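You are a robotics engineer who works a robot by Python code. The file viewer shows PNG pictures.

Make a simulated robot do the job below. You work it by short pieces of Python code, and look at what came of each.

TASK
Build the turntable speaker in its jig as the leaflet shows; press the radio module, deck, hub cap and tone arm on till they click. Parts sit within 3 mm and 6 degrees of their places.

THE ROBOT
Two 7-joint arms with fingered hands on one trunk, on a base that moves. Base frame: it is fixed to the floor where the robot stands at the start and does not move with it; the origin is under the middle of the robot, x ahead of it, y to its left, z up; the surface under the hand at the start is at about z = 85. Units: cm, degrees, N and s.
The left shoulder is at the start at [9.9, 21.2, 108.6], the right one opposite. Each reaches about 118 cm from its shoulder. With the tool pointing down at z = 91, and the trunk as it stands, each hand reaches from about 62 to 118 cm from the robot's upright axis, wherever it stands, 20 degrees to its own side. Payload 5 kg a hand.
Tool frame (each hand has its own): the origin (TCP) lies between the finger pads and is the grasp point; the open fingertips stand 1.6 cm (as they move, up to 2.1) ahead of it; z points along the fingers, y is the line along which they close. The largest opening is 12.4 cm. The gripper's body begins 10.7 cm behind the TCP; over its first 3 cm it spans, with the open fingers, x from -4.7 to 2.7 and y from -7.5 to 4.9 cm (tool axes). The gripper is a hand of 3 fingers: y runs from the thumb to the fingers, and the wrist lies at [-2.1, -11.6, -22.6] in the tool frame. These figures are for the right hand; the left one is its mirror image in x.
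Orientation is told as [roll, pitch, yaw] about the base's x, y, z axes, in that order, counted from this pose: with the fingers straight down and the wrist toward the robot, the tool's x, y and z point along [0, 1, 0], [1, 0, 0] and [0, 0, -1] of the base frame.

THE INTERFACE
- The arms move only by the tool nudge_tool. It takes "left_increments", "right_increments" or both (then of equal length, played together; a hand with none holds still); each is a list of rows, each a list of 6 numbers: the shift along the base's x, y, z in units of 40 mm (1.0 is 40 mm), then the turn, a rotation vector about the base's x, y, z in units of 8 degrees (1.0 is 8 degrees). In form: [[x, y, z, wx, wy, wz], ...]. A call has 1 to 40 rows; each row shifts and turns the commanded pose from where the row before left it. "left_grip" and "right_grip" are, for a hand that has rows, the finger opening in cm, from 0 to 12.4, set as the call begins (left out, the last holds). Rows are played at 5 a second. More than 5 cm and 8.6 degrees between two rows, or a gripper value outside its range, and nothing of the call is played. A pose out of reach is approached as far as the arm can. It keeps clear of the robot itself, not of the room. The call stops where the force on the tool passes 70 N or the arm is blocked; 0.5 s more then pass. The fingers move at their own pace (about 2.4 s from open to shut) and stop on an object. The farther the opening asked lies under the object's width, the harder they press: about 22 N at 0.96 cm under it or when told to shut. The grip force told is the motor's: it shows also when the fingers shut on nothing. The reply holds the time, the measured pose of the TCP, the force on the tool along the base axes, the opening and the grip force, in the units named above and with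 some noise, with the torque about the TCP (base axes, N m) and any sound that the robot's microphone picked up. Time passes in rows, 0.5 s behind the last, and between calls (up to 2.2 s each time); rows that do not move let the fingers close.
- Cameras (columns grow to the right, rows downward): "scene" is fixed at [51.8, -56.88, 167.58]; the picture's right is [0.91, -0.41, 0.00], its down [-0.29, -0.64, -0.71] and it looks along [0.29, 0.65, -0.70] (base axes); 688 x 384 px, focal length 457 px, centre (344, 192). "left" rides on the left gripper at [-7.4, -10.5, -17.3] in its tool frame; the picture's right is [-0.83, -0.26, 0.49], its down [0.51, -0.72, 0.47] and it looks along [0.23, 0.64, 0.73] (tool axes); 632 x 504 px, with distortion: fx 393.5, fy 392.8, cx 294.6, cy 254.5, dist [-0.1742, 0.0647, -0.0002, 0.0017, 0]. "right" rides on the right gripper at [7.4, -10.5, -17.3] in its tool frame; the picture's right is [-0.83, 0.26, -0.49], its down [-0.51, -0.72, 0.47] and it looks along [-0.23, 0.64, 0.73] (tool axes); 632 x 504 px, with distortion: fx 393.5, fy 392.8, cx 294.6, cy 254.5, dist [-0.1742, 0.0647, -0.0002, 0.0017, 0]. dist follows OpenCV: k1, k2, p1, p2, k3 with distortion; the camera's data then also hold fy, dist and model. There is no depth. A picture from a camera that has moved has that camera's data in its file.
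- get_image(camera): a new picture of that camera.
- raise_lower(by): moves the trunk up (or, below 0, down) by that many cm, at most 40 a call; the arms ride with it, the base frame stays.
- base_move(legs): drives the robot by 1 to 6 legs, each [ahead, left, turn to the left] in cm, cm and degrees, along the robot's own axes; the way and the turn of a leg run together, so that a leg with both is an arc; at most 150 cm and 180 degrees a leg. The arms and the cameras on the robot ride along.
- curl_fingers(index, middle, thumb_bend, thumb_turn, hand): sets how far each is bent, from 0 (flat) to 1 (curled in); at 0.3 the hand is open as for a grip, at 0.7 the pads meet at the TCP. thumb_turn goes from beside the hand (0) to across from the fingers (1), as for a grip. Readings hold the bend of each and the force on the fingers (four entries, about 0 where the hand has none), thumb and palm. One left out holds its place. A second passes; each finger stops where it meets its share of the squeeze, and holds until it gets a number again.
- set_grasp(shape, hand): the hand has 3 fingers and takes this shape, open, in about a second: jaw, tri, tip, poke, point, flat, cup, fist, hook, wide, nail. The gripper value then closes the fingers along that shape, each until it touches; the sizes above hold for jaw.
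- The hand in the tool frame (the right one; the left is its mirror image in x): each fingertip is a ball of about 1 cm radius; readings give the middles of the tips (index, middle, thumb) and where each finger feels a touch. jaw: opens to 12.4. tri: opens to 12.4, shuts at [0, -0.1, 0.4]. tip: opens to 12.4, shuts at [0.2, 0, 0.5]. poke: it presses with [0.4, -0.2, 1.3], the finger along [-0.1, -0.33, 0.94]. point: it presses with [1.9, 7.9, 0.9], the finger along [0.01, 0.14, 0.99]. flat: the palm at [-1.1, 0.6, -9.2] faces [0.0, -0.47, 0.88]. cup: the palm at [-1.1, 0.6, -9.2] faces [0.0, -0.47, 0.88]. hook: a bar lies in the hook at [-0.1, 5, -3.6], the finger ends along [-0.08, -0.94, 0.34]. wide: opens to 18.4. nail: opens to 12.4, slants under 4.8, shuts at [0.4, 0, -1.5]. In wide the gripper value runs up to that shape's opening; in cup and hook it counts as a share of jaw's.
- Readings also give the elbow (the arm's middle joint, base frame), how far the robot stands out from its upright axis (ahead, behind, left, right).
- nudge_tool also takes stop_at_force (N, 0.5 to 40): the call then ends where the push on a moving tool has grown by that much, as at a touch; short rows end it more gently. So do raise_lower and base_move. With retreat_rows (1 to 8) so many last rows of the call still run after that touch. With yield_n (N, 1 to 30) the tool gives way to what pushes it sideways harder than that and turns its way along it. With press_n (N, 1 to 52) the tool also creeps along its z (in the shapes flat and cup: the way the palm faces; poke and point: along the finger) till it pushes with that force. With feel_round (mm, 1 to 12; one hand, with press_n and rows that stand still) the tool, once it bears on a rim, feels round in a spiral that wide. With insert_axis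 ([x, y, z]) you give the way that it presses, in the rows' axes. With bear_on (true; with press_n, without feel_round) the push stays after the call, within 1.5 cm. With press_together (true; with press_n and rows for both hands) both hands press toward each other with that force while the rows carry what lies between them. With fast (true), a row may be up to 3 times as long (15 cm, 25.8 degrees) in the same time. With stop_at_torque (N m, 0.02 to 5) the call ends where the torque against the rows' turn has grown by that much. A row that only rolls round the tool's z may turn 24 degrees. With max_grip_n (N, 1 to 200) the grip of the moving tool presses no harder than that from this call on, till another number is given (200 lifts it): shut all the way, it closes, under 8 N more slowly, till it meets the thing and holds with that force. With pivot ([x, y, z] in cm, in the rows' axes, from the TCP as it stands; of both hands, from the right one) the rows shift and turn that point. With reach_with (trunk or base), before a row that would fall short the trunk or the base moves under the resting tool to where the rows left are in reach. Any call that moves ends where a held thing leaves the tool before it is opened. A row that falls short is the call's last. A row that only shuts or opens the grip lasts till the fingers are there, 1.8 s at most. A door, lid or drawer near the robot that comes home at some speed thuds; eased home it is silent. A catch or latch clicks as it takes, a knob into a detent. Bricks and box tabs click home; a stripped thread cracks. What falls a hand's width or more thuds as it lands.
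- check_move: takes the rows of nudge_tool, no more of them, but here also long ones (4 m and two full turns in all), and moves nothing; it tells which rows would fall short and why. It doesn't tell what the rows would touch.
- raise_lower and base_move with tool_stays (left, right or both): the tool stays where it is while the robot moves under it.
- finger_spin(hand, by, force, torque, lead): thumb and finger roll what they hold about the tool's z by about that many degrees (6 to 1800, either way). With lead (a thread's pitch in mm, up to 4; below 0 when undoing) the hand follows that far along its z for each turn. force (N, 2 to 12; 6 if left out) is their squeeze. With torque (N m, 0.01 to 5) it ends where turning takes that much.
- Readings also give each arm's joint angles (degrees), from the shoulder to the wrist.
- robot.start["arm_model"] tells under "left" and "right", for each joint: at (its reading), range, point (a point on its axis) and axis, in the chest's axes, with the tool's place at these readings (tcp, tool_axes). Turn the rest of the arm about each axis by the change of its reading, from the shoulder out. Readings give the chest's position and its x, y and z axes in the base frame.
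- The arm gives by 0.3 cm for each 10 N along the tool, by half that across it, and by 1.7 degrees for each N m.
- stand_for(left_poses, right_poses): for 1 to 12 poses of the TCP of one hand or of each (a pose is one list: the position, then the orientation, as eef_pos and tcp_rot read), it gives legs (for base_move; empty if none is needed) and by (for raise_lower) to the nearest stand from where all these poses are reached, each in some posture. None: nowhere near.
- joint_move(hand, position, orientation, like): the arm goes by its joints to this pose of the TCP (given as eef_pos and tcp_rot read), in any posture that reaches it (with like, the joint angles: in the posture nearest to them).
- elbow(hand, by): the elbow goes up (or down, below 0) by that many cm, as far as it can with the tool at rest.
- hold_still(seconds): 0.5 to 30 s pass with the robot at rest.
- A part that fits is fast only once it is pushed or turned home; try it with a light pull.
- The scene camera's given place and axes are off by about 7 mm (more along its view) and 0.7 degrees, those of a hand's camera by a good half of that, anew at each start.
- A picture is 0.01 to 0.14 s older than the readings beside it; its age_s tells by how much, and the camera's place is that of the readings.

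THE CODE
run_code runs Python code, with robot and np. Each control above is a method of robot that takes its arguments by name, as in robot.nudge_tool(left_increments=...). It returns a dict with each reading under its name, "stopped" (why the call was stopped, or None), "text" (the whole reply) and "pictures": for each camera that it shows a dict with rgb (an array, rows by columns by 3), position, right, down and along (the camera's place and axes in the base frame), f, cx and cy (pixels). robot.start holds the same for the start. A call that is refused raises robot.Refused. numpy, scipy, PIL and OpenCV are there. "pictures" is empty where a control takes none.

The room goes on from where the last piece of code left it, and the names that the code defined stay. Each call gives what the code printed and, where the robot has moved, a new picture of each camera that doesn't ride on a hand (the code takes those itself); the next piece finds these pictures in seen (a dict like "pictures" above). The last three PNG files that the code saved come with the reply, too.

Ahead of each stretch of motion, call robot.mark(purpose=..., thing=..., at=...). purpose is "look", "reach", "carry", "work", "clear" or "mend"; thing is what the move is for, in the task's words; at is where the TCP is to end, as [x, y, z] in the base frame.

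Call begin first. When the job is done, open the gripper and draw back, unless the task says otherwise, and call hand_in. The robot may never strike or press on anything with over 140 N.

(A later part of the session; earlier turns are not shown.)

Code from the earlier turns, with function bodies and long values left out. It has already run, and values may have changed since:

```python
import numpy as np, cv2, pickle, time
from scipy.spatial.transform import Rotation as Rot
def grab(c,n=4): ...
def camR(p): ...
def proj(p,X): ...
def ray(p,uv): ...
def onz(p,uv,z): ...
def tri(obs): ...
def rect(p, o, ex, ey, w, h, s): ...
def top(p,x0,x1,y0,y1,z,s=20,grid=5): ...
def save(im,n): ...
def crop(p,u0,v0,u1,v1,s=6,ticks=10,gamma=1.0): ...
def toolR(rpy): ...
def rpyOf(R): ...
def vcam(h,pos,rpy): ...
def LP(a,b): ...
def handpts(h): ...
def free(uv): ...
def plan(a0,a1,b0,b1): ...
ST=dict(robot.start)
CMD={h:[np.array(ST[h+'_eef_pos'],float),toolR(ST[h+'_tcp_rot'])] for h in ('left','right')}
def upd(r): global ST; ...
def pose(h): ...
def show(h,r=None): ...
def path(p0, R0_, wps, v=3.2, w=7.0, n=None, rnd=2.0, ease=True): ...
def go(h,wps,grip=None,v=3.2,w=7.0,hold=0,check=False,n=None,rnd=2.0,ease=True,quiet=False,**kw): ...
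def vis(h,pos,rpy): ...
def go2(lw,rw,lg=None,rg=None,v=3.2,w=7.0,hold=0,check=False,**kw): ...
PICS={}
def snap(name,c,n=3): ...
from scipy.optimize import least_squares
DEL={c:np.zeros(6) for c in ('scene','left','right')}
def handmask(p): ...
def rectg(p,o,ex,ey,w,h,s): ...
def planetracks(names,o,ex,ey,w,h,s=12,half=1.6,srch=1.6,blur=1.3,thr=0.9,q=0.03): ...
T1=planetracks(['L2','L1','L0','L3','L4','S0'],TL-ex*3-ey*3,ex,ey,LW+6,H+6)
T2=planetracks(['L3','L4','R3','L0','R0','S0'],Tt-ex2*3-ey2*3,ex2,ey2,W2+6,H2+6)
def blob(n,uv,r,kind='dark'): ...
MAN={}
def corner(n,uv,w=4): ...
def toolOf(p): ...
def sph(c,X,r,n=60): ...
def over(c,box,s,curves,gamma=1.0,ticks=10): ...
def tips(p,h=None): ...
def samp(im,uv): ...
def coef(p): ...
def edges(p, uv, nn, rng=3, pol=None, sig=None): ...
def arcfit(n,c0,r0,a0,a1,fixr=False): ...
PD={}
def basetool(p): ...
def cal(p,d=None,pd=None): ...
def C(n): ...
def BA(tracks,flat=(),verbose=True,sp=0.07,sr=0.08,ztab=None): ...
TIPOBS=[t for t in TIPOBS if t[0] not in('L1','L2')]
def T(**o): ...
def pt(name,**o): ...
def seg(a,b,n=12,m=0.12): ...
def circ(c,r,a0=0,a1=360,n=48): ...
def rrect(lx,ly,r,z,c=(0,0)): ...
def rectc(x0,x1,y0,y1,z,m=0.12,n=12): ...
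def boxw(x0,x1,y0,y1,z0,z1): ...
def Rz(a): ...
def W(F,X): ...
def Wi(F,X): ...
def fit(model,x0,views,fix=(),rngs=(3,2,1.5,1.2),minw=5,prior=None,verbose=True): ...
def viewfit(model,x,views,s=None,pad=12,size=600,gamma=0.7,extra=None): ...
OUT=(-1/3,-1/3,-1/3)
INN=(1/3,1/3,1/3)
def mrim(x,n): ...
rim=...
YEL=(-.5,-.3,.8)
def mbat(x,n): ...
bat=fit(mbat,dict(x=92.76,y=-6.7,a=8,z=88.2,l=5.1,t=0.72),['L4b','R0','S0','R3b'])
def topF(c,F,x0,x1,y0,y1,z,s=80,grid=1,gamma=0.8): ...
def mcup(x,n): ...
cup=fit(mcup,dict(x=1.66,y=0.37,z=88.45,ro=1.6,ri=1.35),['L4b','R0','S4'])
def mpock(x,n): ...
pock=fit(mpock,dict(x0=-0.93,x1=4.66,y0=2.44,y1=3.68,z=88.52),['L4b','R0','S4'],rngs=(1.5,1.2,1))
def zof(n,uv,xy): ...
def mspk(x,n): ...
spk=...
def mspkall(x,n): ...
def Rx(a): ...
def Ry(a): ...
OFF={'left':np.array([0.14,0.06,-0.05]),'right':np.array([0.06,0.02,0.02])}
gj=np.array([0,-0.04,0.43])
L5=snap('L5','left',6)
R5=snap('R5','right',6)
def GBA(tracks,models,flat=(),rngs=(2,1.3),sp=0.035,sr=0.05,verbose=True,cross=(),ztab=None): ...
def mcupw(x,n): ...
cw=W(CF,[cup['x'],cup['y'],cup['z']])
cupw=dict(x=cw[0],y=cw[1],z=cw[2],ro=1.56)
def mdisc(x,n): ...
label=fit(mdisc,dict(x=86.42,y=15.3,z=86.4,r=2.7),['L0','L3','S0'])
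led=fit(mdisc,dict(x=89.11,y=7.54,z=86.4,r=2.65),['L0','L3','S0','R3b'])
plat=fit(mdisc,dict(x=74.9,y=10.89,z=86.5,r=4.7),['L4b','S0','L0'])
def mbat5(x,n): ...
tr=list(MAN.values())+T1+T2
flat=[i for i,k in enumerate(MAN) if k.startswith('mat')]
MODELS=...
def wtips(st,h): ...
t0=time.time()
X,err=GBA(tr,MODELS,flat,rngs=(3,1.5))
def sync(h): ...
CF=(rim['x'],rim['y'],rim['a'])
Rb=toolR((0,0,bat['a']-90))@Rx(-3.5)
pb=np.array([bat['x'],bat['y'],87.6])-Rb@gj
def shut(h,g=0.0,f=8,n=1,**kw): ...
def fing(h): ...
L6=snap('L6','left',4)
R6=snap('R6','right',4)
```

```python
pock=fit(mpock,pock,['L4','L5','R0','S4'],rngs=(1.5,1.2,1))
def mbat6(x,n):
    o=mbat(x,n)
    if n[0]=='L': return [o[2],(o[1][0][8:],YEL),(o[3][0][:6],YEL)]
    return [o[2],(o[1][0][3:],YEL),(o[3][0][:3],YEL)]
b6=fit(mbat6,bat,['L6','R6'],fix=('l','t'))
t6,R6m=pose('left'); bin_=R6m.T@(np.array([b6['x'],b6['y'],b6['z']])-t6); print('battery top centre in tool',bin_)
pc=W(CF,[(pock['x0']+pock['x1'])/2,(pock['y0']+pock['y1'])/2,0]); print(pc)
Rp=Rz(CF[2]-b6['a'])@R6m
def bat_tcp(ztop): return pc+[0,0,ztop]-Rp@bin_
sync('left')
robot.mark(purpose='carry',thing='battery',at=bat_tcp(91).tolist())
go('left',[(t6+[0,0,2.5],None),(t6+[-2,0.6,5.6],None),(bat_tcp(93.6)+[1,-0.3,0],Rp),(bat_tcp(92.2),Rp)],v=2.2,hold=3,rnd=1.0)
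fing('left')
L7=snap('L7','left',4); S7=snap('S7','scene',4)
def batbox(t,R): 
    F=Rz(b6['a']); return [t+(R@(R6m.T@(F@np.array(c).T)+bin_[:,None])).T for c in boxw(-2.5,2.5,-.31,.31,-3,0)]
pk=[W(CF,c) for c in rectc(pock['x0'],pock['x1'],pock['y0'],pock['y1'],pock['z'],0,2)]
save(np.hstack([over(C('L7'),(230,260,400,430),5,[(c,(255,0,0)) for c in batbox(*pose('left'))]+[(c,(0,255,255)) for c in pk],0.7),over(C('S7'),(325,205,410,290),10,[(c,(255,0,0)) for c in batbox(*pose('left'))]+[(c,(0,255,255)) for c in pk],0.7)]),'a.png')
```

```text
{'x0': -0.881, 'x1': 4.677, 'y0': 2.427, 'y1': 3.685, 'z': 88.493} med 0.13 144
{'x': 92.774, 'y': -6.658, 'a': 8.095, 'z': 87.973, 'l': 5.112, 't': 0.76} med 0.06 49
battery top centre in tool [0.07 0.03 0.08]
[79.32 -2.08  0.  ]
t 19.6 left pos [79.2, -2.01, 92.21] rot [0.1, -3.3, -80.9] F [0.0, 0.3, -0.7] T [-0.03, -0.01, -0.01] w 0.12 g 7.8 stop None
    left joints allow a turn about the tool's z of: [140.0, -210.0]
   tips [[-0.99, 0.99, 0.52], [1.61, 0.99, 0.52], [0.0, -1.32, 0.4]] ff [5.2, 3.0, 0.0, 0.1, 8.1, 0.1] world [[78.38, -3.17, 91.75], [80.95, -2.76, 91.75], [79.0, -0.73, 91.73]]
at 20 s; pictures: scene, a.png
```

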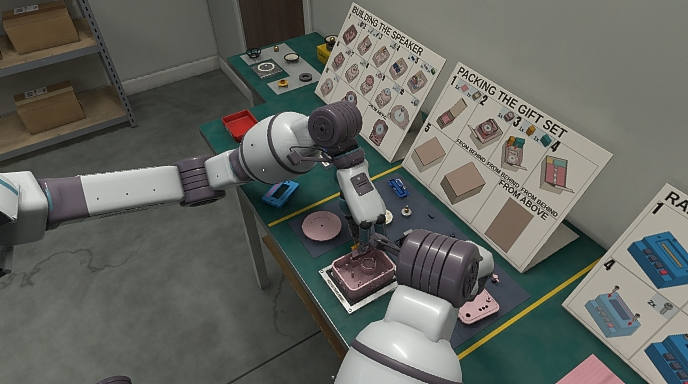

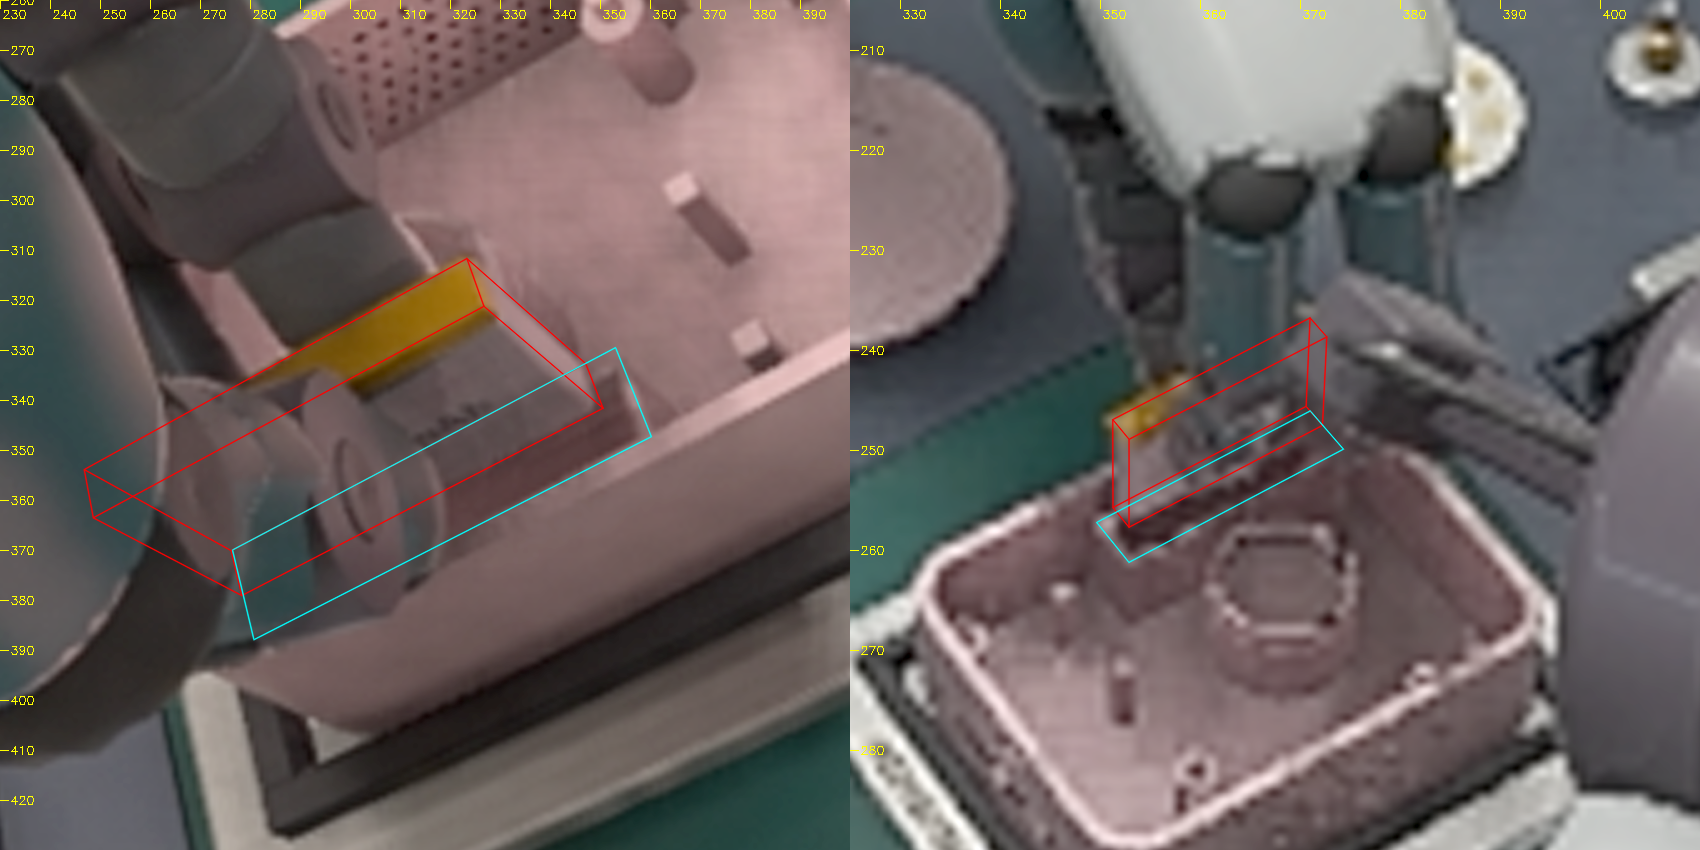

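```python
def body(x,c):
    R=Rz(x['a'])@Rx(x.get('rx',0))@Ry(x.get('ry',0)); return np.asarray(c,float)@R.T+[x['x'],x['y'],x['z']]
def mbat7(x,n):
    l=2.55;t=.36
    o=[(seg((-l,-t,0),(-0.4,-t,0)),None),(seg((-l,-t,0),(-l,t,0),5),None),(seg((-l,t,-0.1),(-1.0,t,-0.1)),None),(seg((-2.5,.31,-3),(-0.6,.31,-3)),None),(seg((-2.5,.31,-0.3),(-2.5,.31,-3)),None)]
    return [(body(x,c),p) for c,p in o]
t7,R7=pose('left'); q=t7+R7@bin_
b7=fit(mbat7,dict(x=q[0],y=q[1],z=q[2],a=8.5,rx=0),['L7'],fix=('z',),minw=3,rngs=(3,2,1.5))
print('predicted',q,'pocket',pc)
def mrimL7(x,n):
    F=(x['x'],x['y'],x['a'])
    return [(W(F,rrect(x['lx'],x['ly'],x['r'],x['z'])),OUT),(W(F,rrect(x['lx']-2*x['t'],x['ly']-2*x['t'],x['r']-x['t'],x['z'])),INN)]
r7=fit(mrimL7,rim,['L7'],fix=('z','lx','ly','r','t'),minw=12)
save(np.hstack([viewfit(mbat7,b7,['L7'],size=800,pad=25,extra=pk),viewfit(mrimL7,r7,['L7'],size=800)]),'a.png')
print('bottom centre',body(b7,[0,0,-3]))
```

```text
{'x': 79.32, 'y': -2.018, 'z': 92.133, 'a': 8.325, 'rx': -0.846} med 0.1 44
predicted [79.27 -2.04 92.13] pocket [79.32 -2.08  0.  ]
{'x': 77.872, 'y': -5.23, 'a': 8.589, 'z': 89.364, 'lx': 11.156, 'ly': 8.56, 'r': 1.281, 't': 0.314} med 0.07 104
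bottom centre [79.33 -2.06 89.13]
at 20 s; pictures: a.png
```

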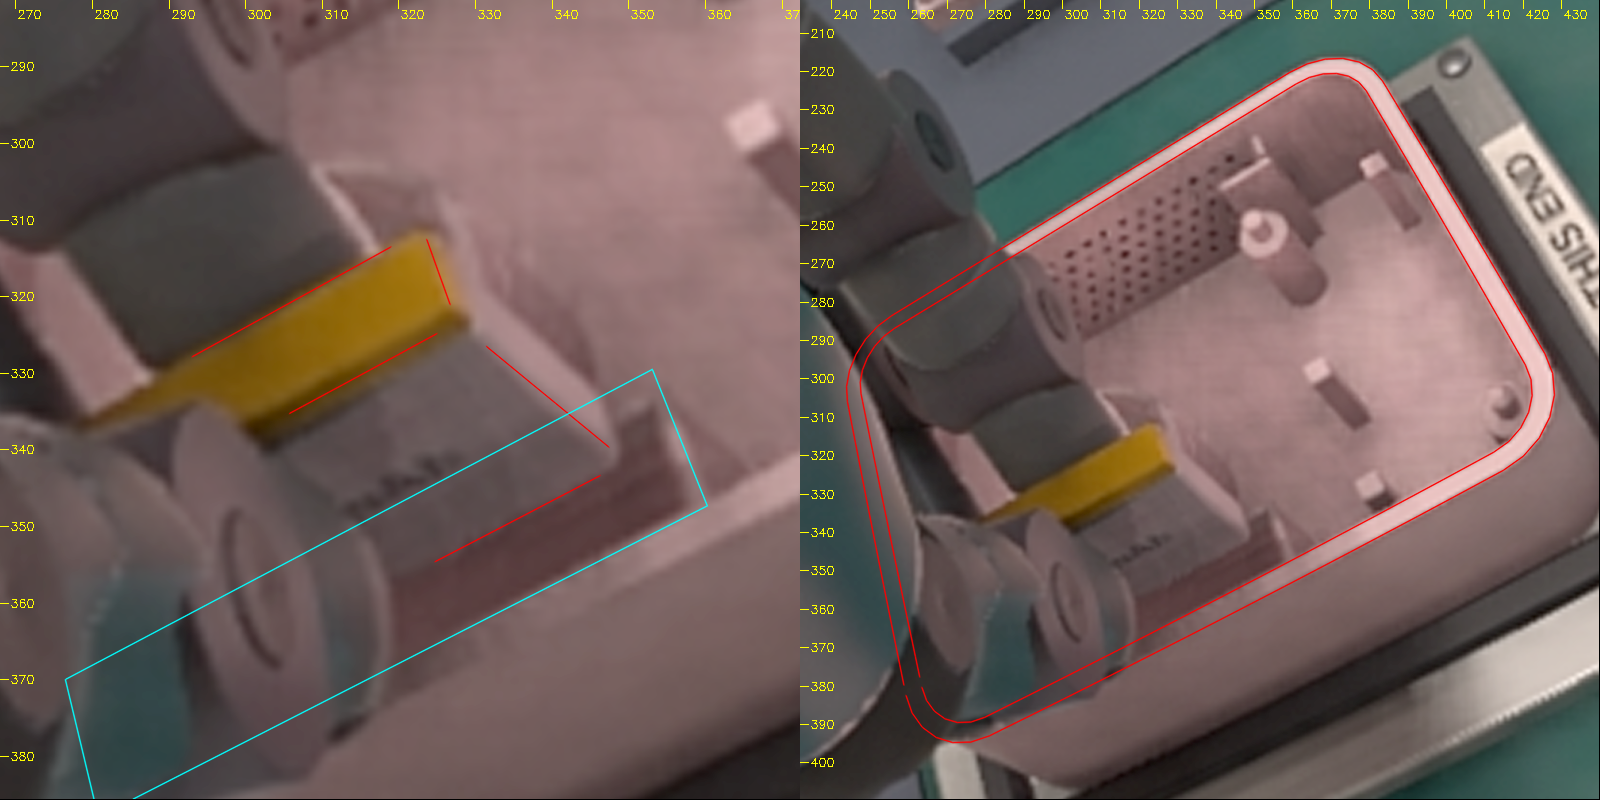

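```python
r7=fit(mrimL7,rim,['L7'],fix=('lx','ly','r','t'),minw=12)
print(toolOf(L7)[0]-t7, [ (n,(toolOf(PICS[n])[0]-PICS[n]['st']['left_eef_pos']).round(2).tolist()) for n in ('L5','L6')])
F7=(r7['x'],r7['y'],r7['a']); pc7=W(F7,[1.898,3.056,0]); d=pc7-body(b7,[0,0,-3]); d[2]=0; print(pc7,d)
d=np.clip(d,-0.13,0.13)
sync('left')
robot.mark(purpose='carry',thing='battery',at=(t7+d+[0,0,-1.3]).tolist())
go('left',[(t7+d+[0,0,-0.4],None),(t7+d+[0,0,-1.35],None)],v=0.3,stop_at_force=3,hold=2,rnd=0.1)
fing('left')
L8=snap('L8','left',4); S8=snap('S8','scene',4)
save(np.hstack([crop(L8,230,260,400,430,5,10,0.7),crop(S8,325,205,410,290,10,10,0.7)]),'a.png')
```

```text
{'x': 77.877, 'y': -5.276, 'a': 8.561, 'z': 89.297, 'lx': 11.156, 'ly': 8.56, 'r': 1.281, 't': 0.314} med 0.07 104
[ 0.13 -0.21  0.13] [('L5', [0.2, 0.03, 0.23]), ('L6', [0.11, -0.0, -0.04])]
[79.3  -1.97  0.  ] [-0.03  0.09  0.  ]
t 21.6 left pos [79.42, -1.98, 90.9] rot [0.0, -3.3, -80.9] F [0.5, -0.2, 0.2] T [0.03, -0.02, -0.01] w 0.12 g 7.8 stop None
    left joints allow a turn about the tool's z of: [140.0, -210.0]
   tips [[-0.82, 0.95, 0.5], [1.62, 1.11, 0.6], [0.0, -1.32, 0.4]] ff [6.0, 2.6, 0.0, 0.0, 8.4, 0.1] world [[78.76, -3.07, 90.46], [81.2, -2.85, 90.36], [79.22, -0.7, 90.42]]
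at 22 s; pictures: scene, a.png
```

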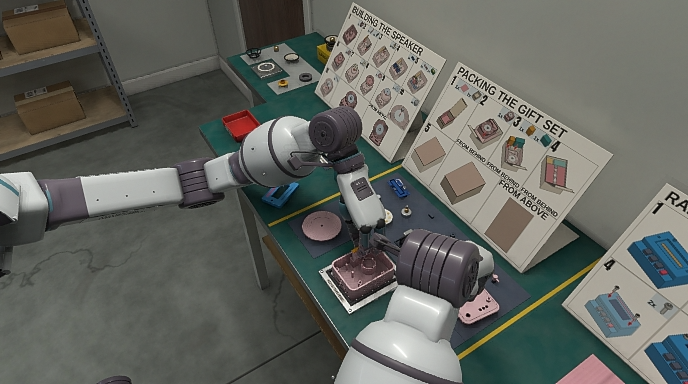

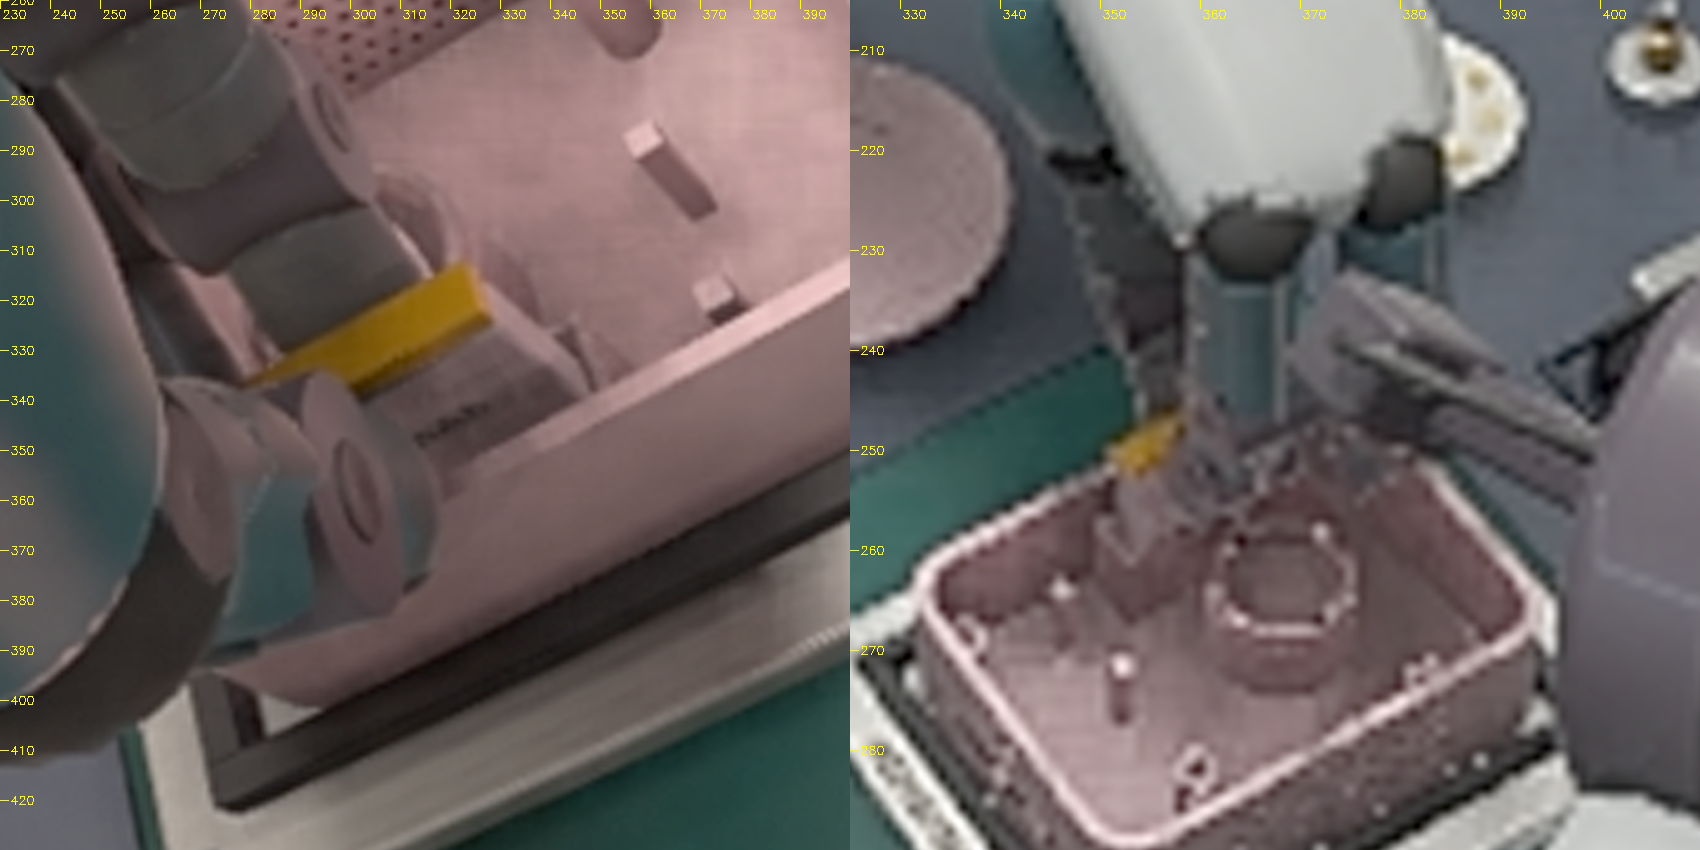

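```python
CMD['left'][0]=np.array([79.35-0.045,-2.0-0.008,90.96-0.03])
DIFF={'left':[],'right':[]}
def snap(name,c,n=3):
    p=grab(c,n); p['st']=dict(ST); p['cmd']={h:(CMD[h][0].copy(),CMD[h][1].copy()) for h in CMD}; PICS[name]=p; return p
def release(h,g,n=1):
    r=upd(robot.nudge_tool(**{h+'_increments':[[0]*6]*n,h+'_grip':g})); show(h); return r
robot.mark(purpose='clear',thing='battery',at=(CMD['left'][0]+[0,0,3]).tolist())
release('left',1.6)
L9=snap('L9','left',4); S9=snap('S9','scene',4)
seat=[W(CF,c) for c in rectc(1.9-2.55,1.9+2.55,3.055-.37,3.055+.37,89.05,0,2)]
save(np.hstack([over(C('L9'),(230,260,400,430),5,[(c,(255,0,0)) for c in seat],0.7),over(C('S9'),(325,205,410,290),10,[(c,(255,0,0)) for c in seat],0.7)]),'a.png')
```

```text
t 23.0 left pos [79.42, -1.97, 90.91] rot [0.0, -3.3, -80.9] F [-0.3, 0.3, -0.1] T [-0.04, -0.02, 0.01] w 1.32 g 0.1 stop None
    left joints allow a turn about the tool's z of: [140.0, -210.0]
at 23 s; pictures: scene, a.png
```

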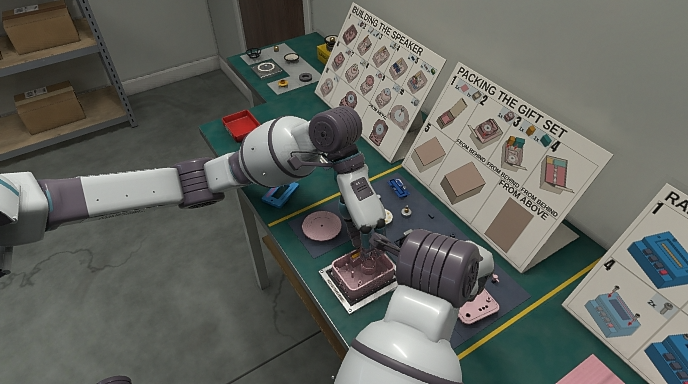

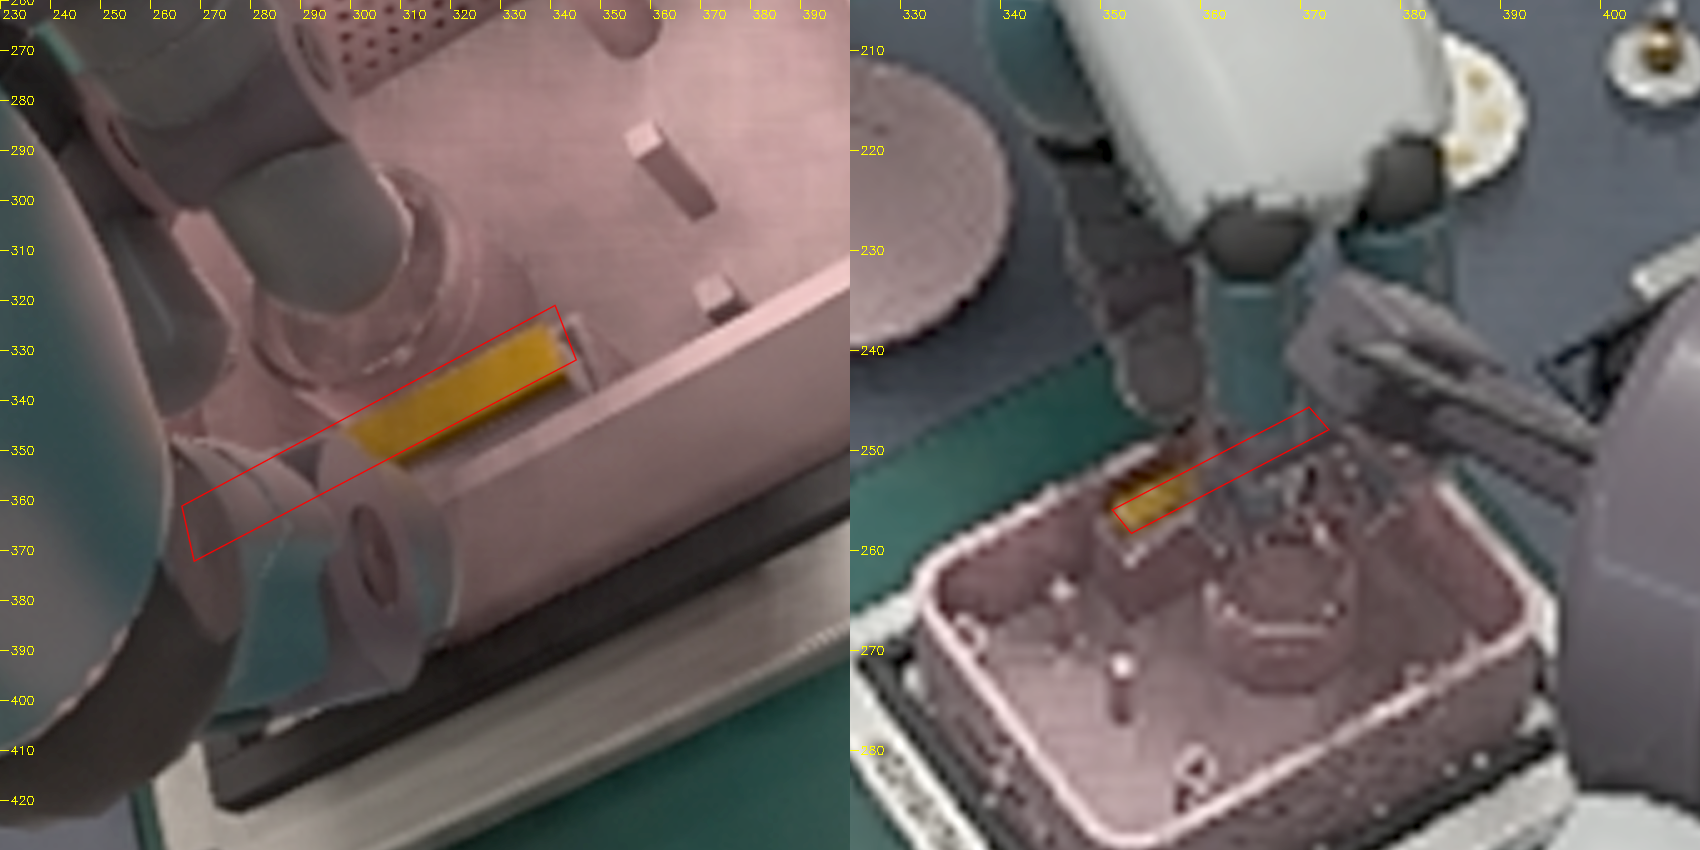

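```python
spk=fit(mspk,spk,['L4','R3b','R0','S0','R5'],rngs=(2,1.5,1.2))
SF=(spk['x'],spk['y'],spk['a'])
save(viewfit(mspkall,spk,['L5','R5'],gamma=0.5,size=700),'b.png')
Rs=toolR((0,0,spk['a']-90))@Rx(-3.5-2.5)
gs=np.array([0,-0.04,0.43])
ps=W(SF,[0,spk['d']/2,87.22])-Rs@gs; print(ps,rpyOf(Rs))
def track(h):
    d=pose(h)[0]-CMD[h][0]; DIFF[h].append(d); print('   meas-cmd',d,'mean',np.mean(DIFF[h],0),'rot err',np.degrees(Rot.from_matrix(pose(h)[1]@CMD[h][1].T).as_rotvec()))
robot.mark(purpose='reach',thing='speaker board',at=ps.tolist())
p0=CMD['left'][0]
go('left',[(p0+[0.5,0,1.6],None),(ps+[-1.5,0,4.5],Rs),(ps+[0,0,2.2],Rs)],grip=2.8,v=2.6,hold=2,rnd=1.0); track('left')
L10=snap('L10','left',4); R10=snap('R10','right',4)
save(np.hstack([crop(L10,230,260,430,460,4.5,10,0.6),crop(R10,20,40,220,240,4.5,10,0.6)]),'a.png')
save(crop(L10,400,130,632,430,4,20,0.8),'c.png')
```

```text
{'x': 91.946, 'y': -0.912, 'a': 8.237, 'l': 5.601, 't': 0.314, 'z': 87.729, 'ml': 2.21, 'zm': 87.526, 'd': 1.298} med 0.15 341
[91.85 -0.26 87.65] [  0.    -6.   -81.76]
t 25.2 left pos [91.82, -0.31, 89.88] rot [-0.1, -5.9, -82.0] F [1.1, 0.2, -0.1] T [0.01, -0.01, -0.02] w 2.4 g 0.0 stop None
    left joints allow a turn about the tool's z of: [50.0, -200.0]
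   meas-cmd [-0.03 -0.05  0.03] mean [-0.03 -0.05  0.03] rot err [ 0.08  0.11 -0.25]
at 25 s; pictures: scene, b.png, a.png, c.png
```

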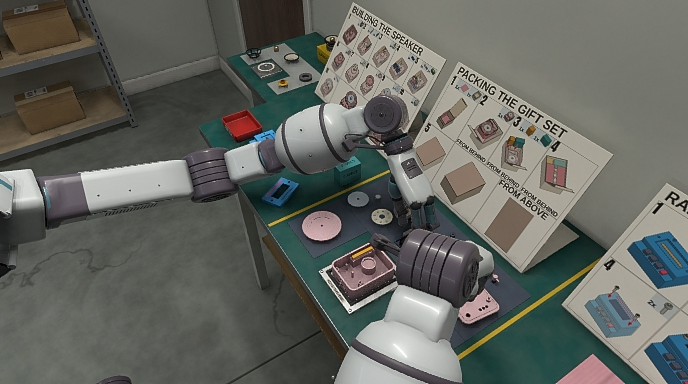

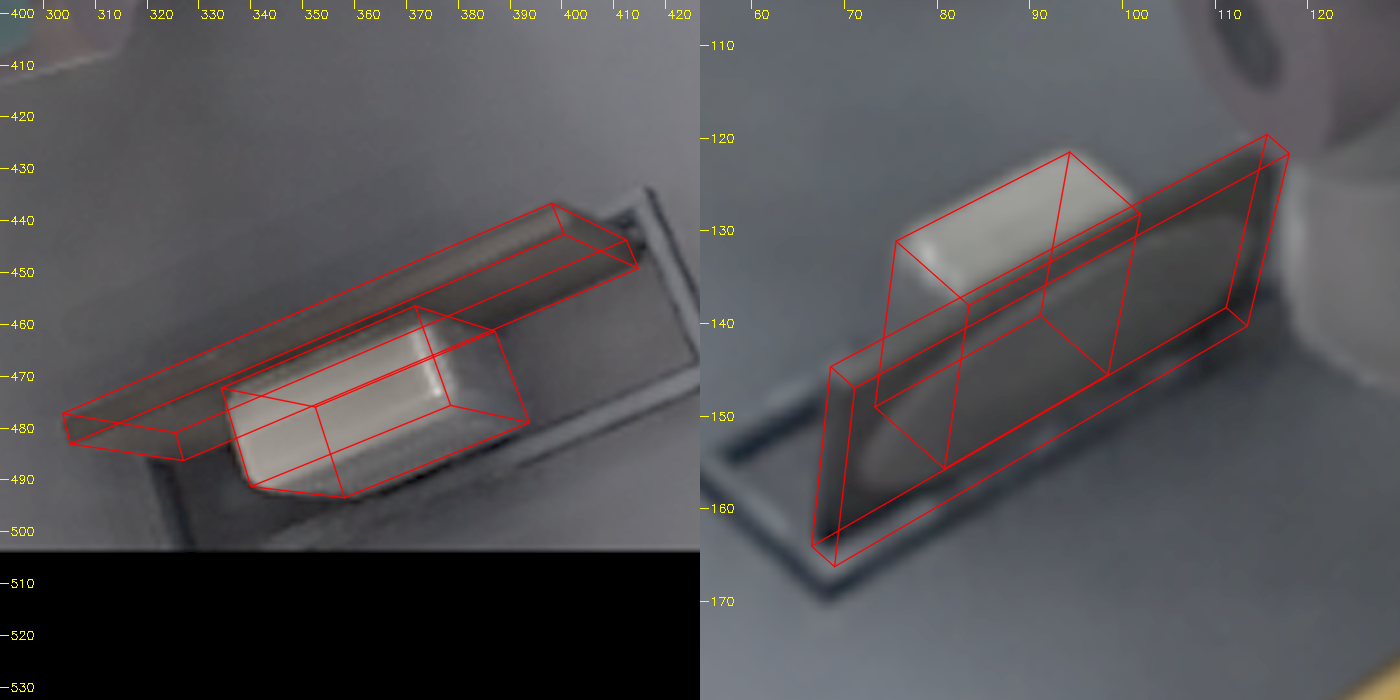

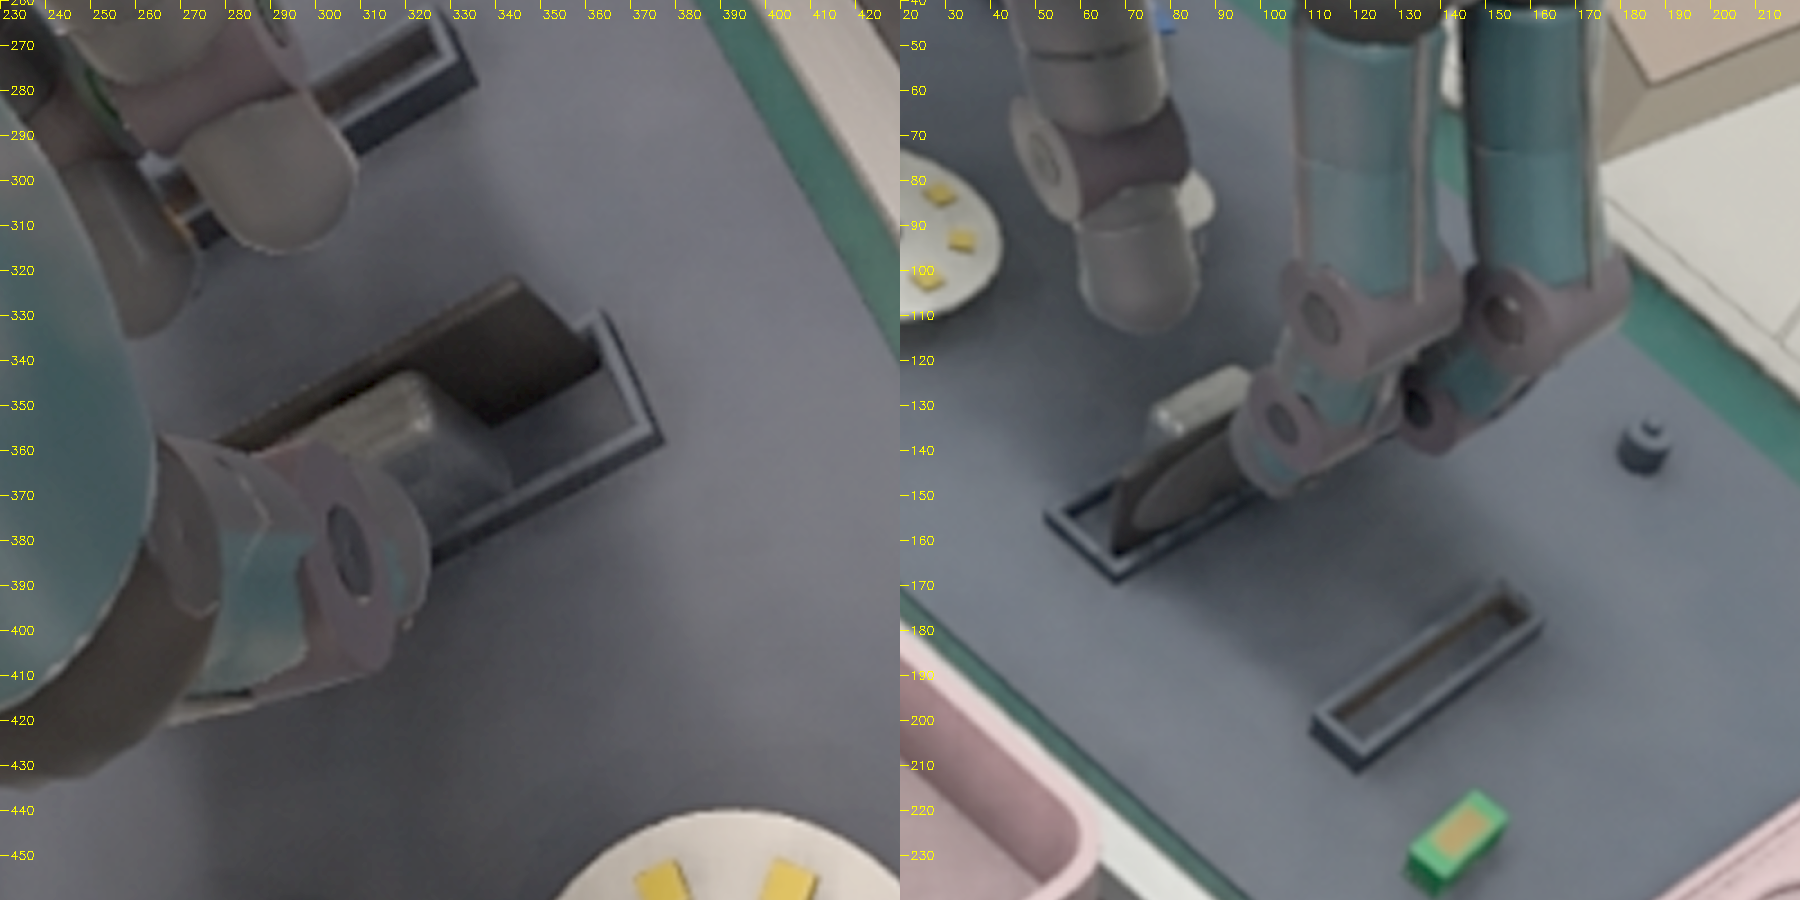

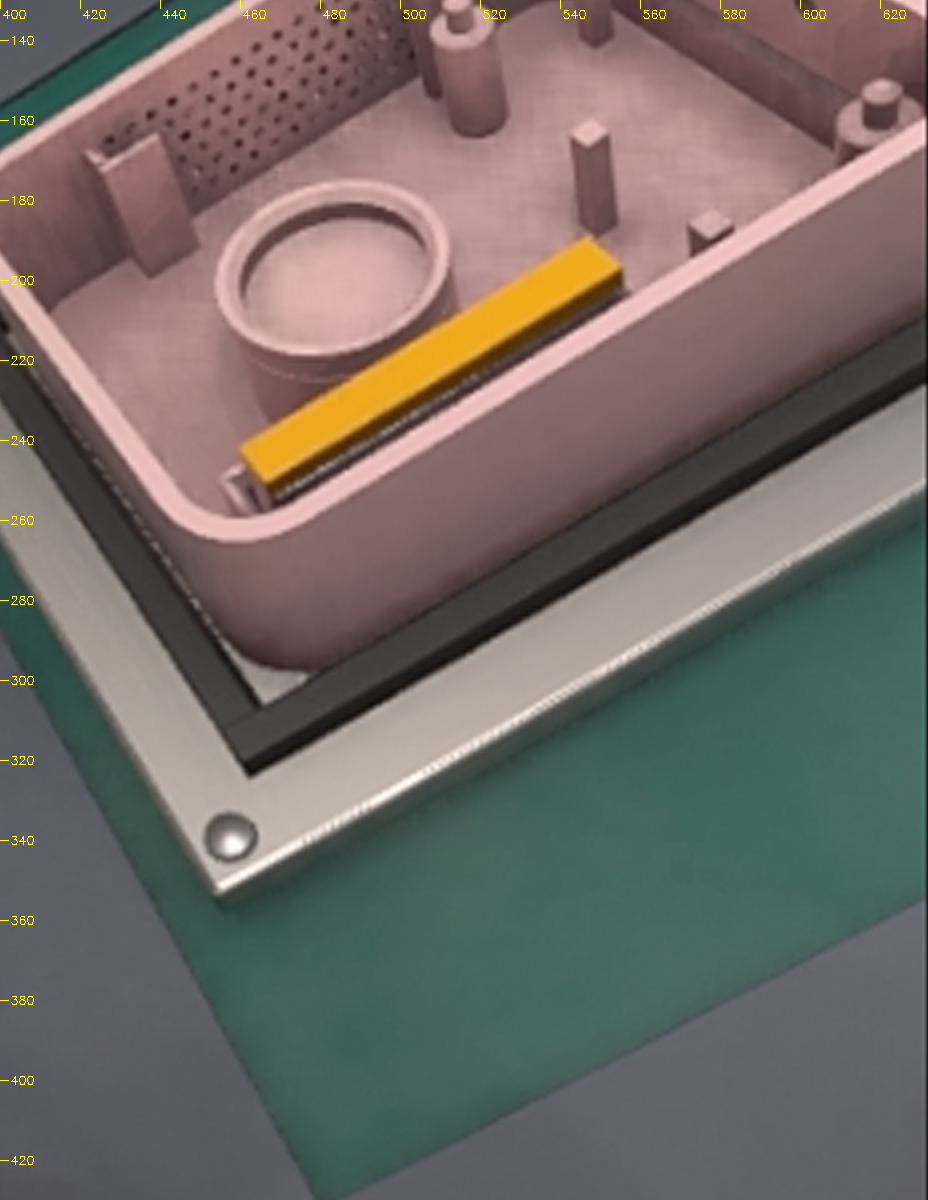

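```python
robot.mark(purpose='reach',thing='speaker board',at=ps.tolist())
go('left',[(ps,Rs)],v=1.0,stop_at_force=6); track('left')
shut('left',0,7)
L11=snap('L11','left',4); R11=snap('R11','right',4)
wire=mspkall(spk,'')
save(np.hstack([over(C('L11'),(230,260,400,430),5,[(c,(255,0,0)) for c in wire],0.6),over(C('R11'),(20,60,190,230),5,[(c,(255,0,0)) for c in wire],0.6)]),'a.png')
```

```text
t 26.6 left pos [91.74, -0.29, 87.71] rot [-0.1, -5.9, -82.0] F [0.8, -0.3, 0.7] T [-0.01, -0.02, -0.03] w 2.4 g 0.0 stop None
    left joints allow a turn about the tool's z of: [50.0, -130.0]
   meas-cmd [-0.11 -0.03  0.06] mean [-0.07 -0.04  0.04] rot err [ 0.08  0.11 -0.25]
t 27.8 left pos [91.74, -0.28, 87.74] rot [-0.1, -5.9, -82.0] F [0.4, 1.5, 0.5] T [0.0, 0.05, -0.03] w 0.87 g 6.9 stop None
    left joints allow a turn about the tool's z of: [50.0, -130.0]
   tips [[-0.93, 1.3, 0.54], [1.46, 1.43, 0.5], [0.01, -1.71, 0.47]] ff [4.6, 1.5, 0.0, 0.1, 6.1, 0.0] world [[91.01, -1.74, 87.34], [93.39, -1.54, 87.39], [91.52, 1.36, 87.1]]
at 28 s; pictures: scene, a.png
```

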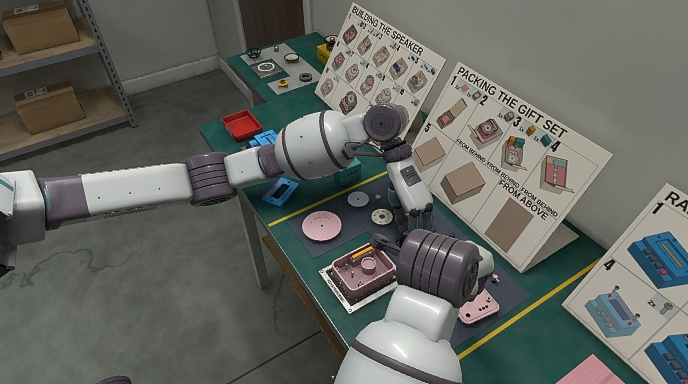

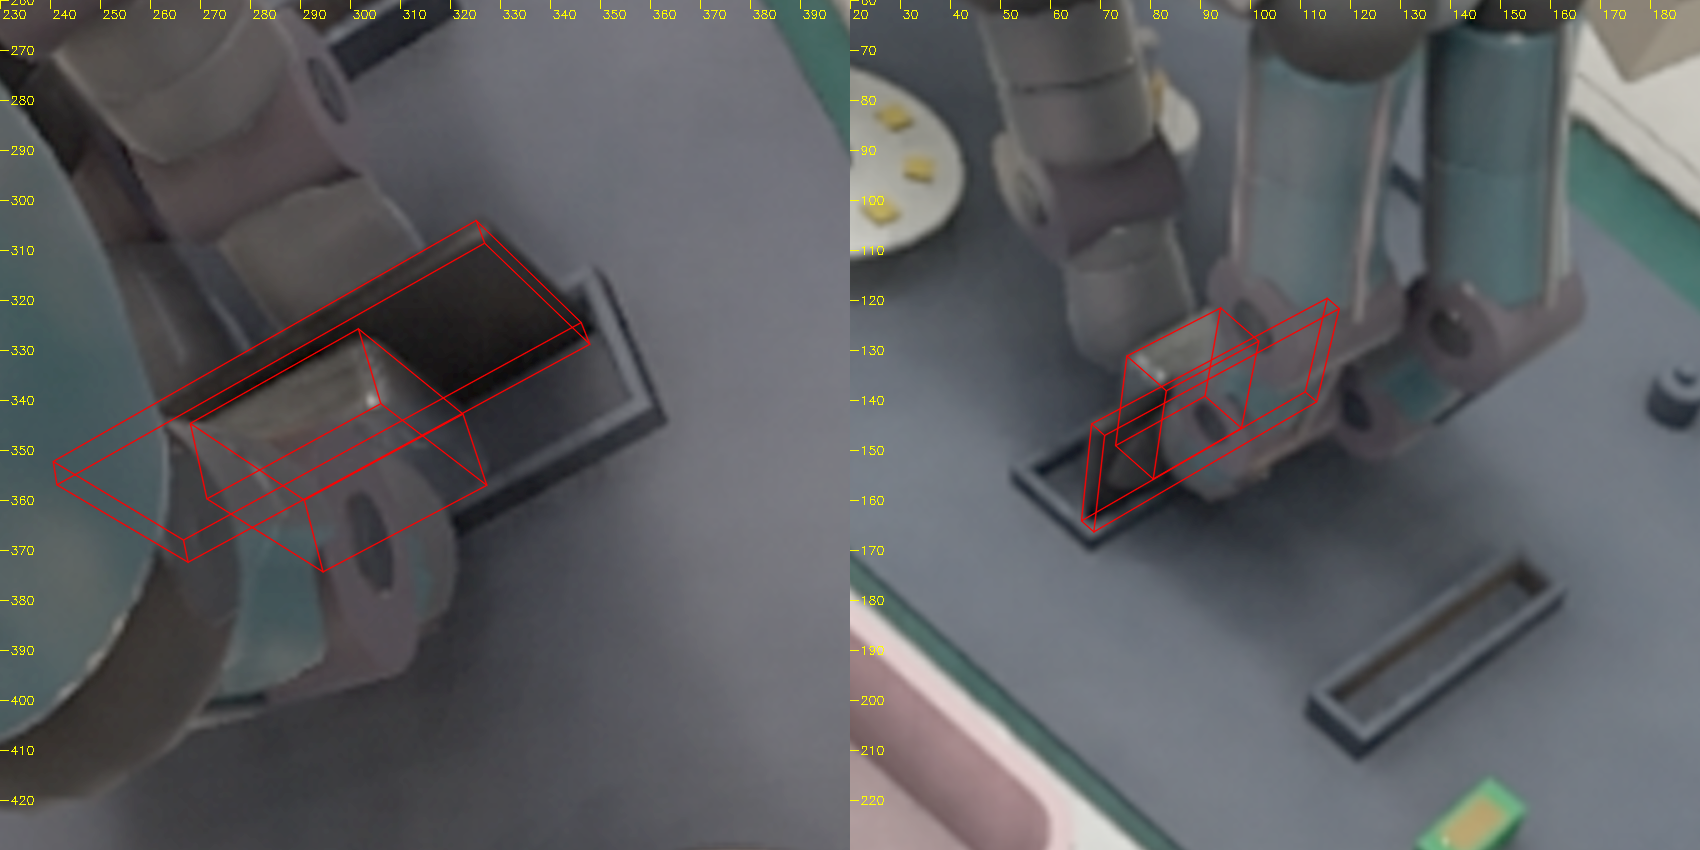

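```python
def hold_of(h,pos,R):
    t,Rt=CMD[h]; return (Rt.T@(np.array(pos)-t),Rt.T@R)
def tcp_for(H,pos,R):
    Rt=R@H[1].T; return np.array(pos)-Rt@H[0],Rt
def held(h,H,cmd=None):
    t,Rt=cmd or CMD[h]; return t+Rt@H[0],Rt@H[1]
CMD['left'][0]=CMD['left'][0]+[-0.03,-0.02,0.02]; DIFF['left']=[]
Hs=hold_of('left',[spk['x'],spk['y'],spk['z']],Rz(spk['a']))
p0=CMD['left'][0].copy()
pA,RA=tcp_for(Hs,W(CF,[0,-3.75,92.25]),Rz(CF[2]))
robot.mark(purpose='carry',thing='speaker board',at=(pA-[0,0,1.4]).tolist())
go('left',[(p0+[0,0,2.5],None),(p0+[-2,-1,5.3],None),(pA+[1,0.8,0.9],RA),(pA,RA)],v=2.2,hold=3,rnd=1.0); track('left'); fing('left')
# pictures take their pose mostly from the command, which has no reading noise
def basetool(p):
    p=p.get('raw',p); h=p['name']
    t1,R1=toolOf(p); t0=np.array(p['st'][h+'_eef_pos']); R0_=toolR(p['st'][h+'_tcp_rot'])
    t=t0+(t1-t0)*0.2
    if 'cmd' in p and not p.get('nocmd') and np.linalg.norm(p['cmd'][h][0]-t)<0.3: t=0.4*t+0.6*p['cmd'][h][0]
    return t,R0_
L12=snap('L12','left',5); R12=snap('R12','right',5); S12=snap('S12','scene',4)
def spkwire(pos,R): return [pos+np.array(c)@R.T for c in boxw(-2.8,2.8,0,0.28,-2.63,0)+boxw(-1.1,1.1,0.28,1.29,-2.63,-0.22)]
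gd=[W(CF,c) for c in rectc(-3.13,3.13,-3.97,-3.45,88.73,0,2)]
wv=[(c,(255,0,0)) for c in spkwire(*held('left',Hs))]+[(c,(0,255,255)) for c in gd]
save(np.hstack([over(C('L12'),(230,260,400,430),5,wv,0.6),over(C('R12'),(0,150,170,320),5,wv,0.6)]),'a.png')
save(np.hstack([crop(L12,270,280,390,400,7,10,0.6),crop(R12,0,170,120,290,7,10,0.6)]),'b.png')
```

```text
t 31.1 left pos [78.34, -8.48, 92.24] rot [0.1, -6.0, -81.7] F [0.6, 0.0, 0.1] T [0.0, 0.0, 0.02] w 0.84 g 6.9 stop None
    left joints allow a turn about the tool's z of: [140.0, -140.0]
   meas-cmd [ 0.01 -0.02  0.05] mean [ 0.01 -0.02  0.05] rot err [ 0.01 -0.1  -0.24]
   tips [[-0.85, 1.19, 0.49], [1.46, 1.43, 0.5], [0.01, -1.71, 0.47]] ff [4.9, 2.1, 0.0, 0.0, 7.0, 0.0] world [[77.68, -9.82, 91.88], [80.0, -9.73, 91.89], [78.11, -6.84, 91.59]]
at 31 s; pictures: scene, a.png, b.png
```

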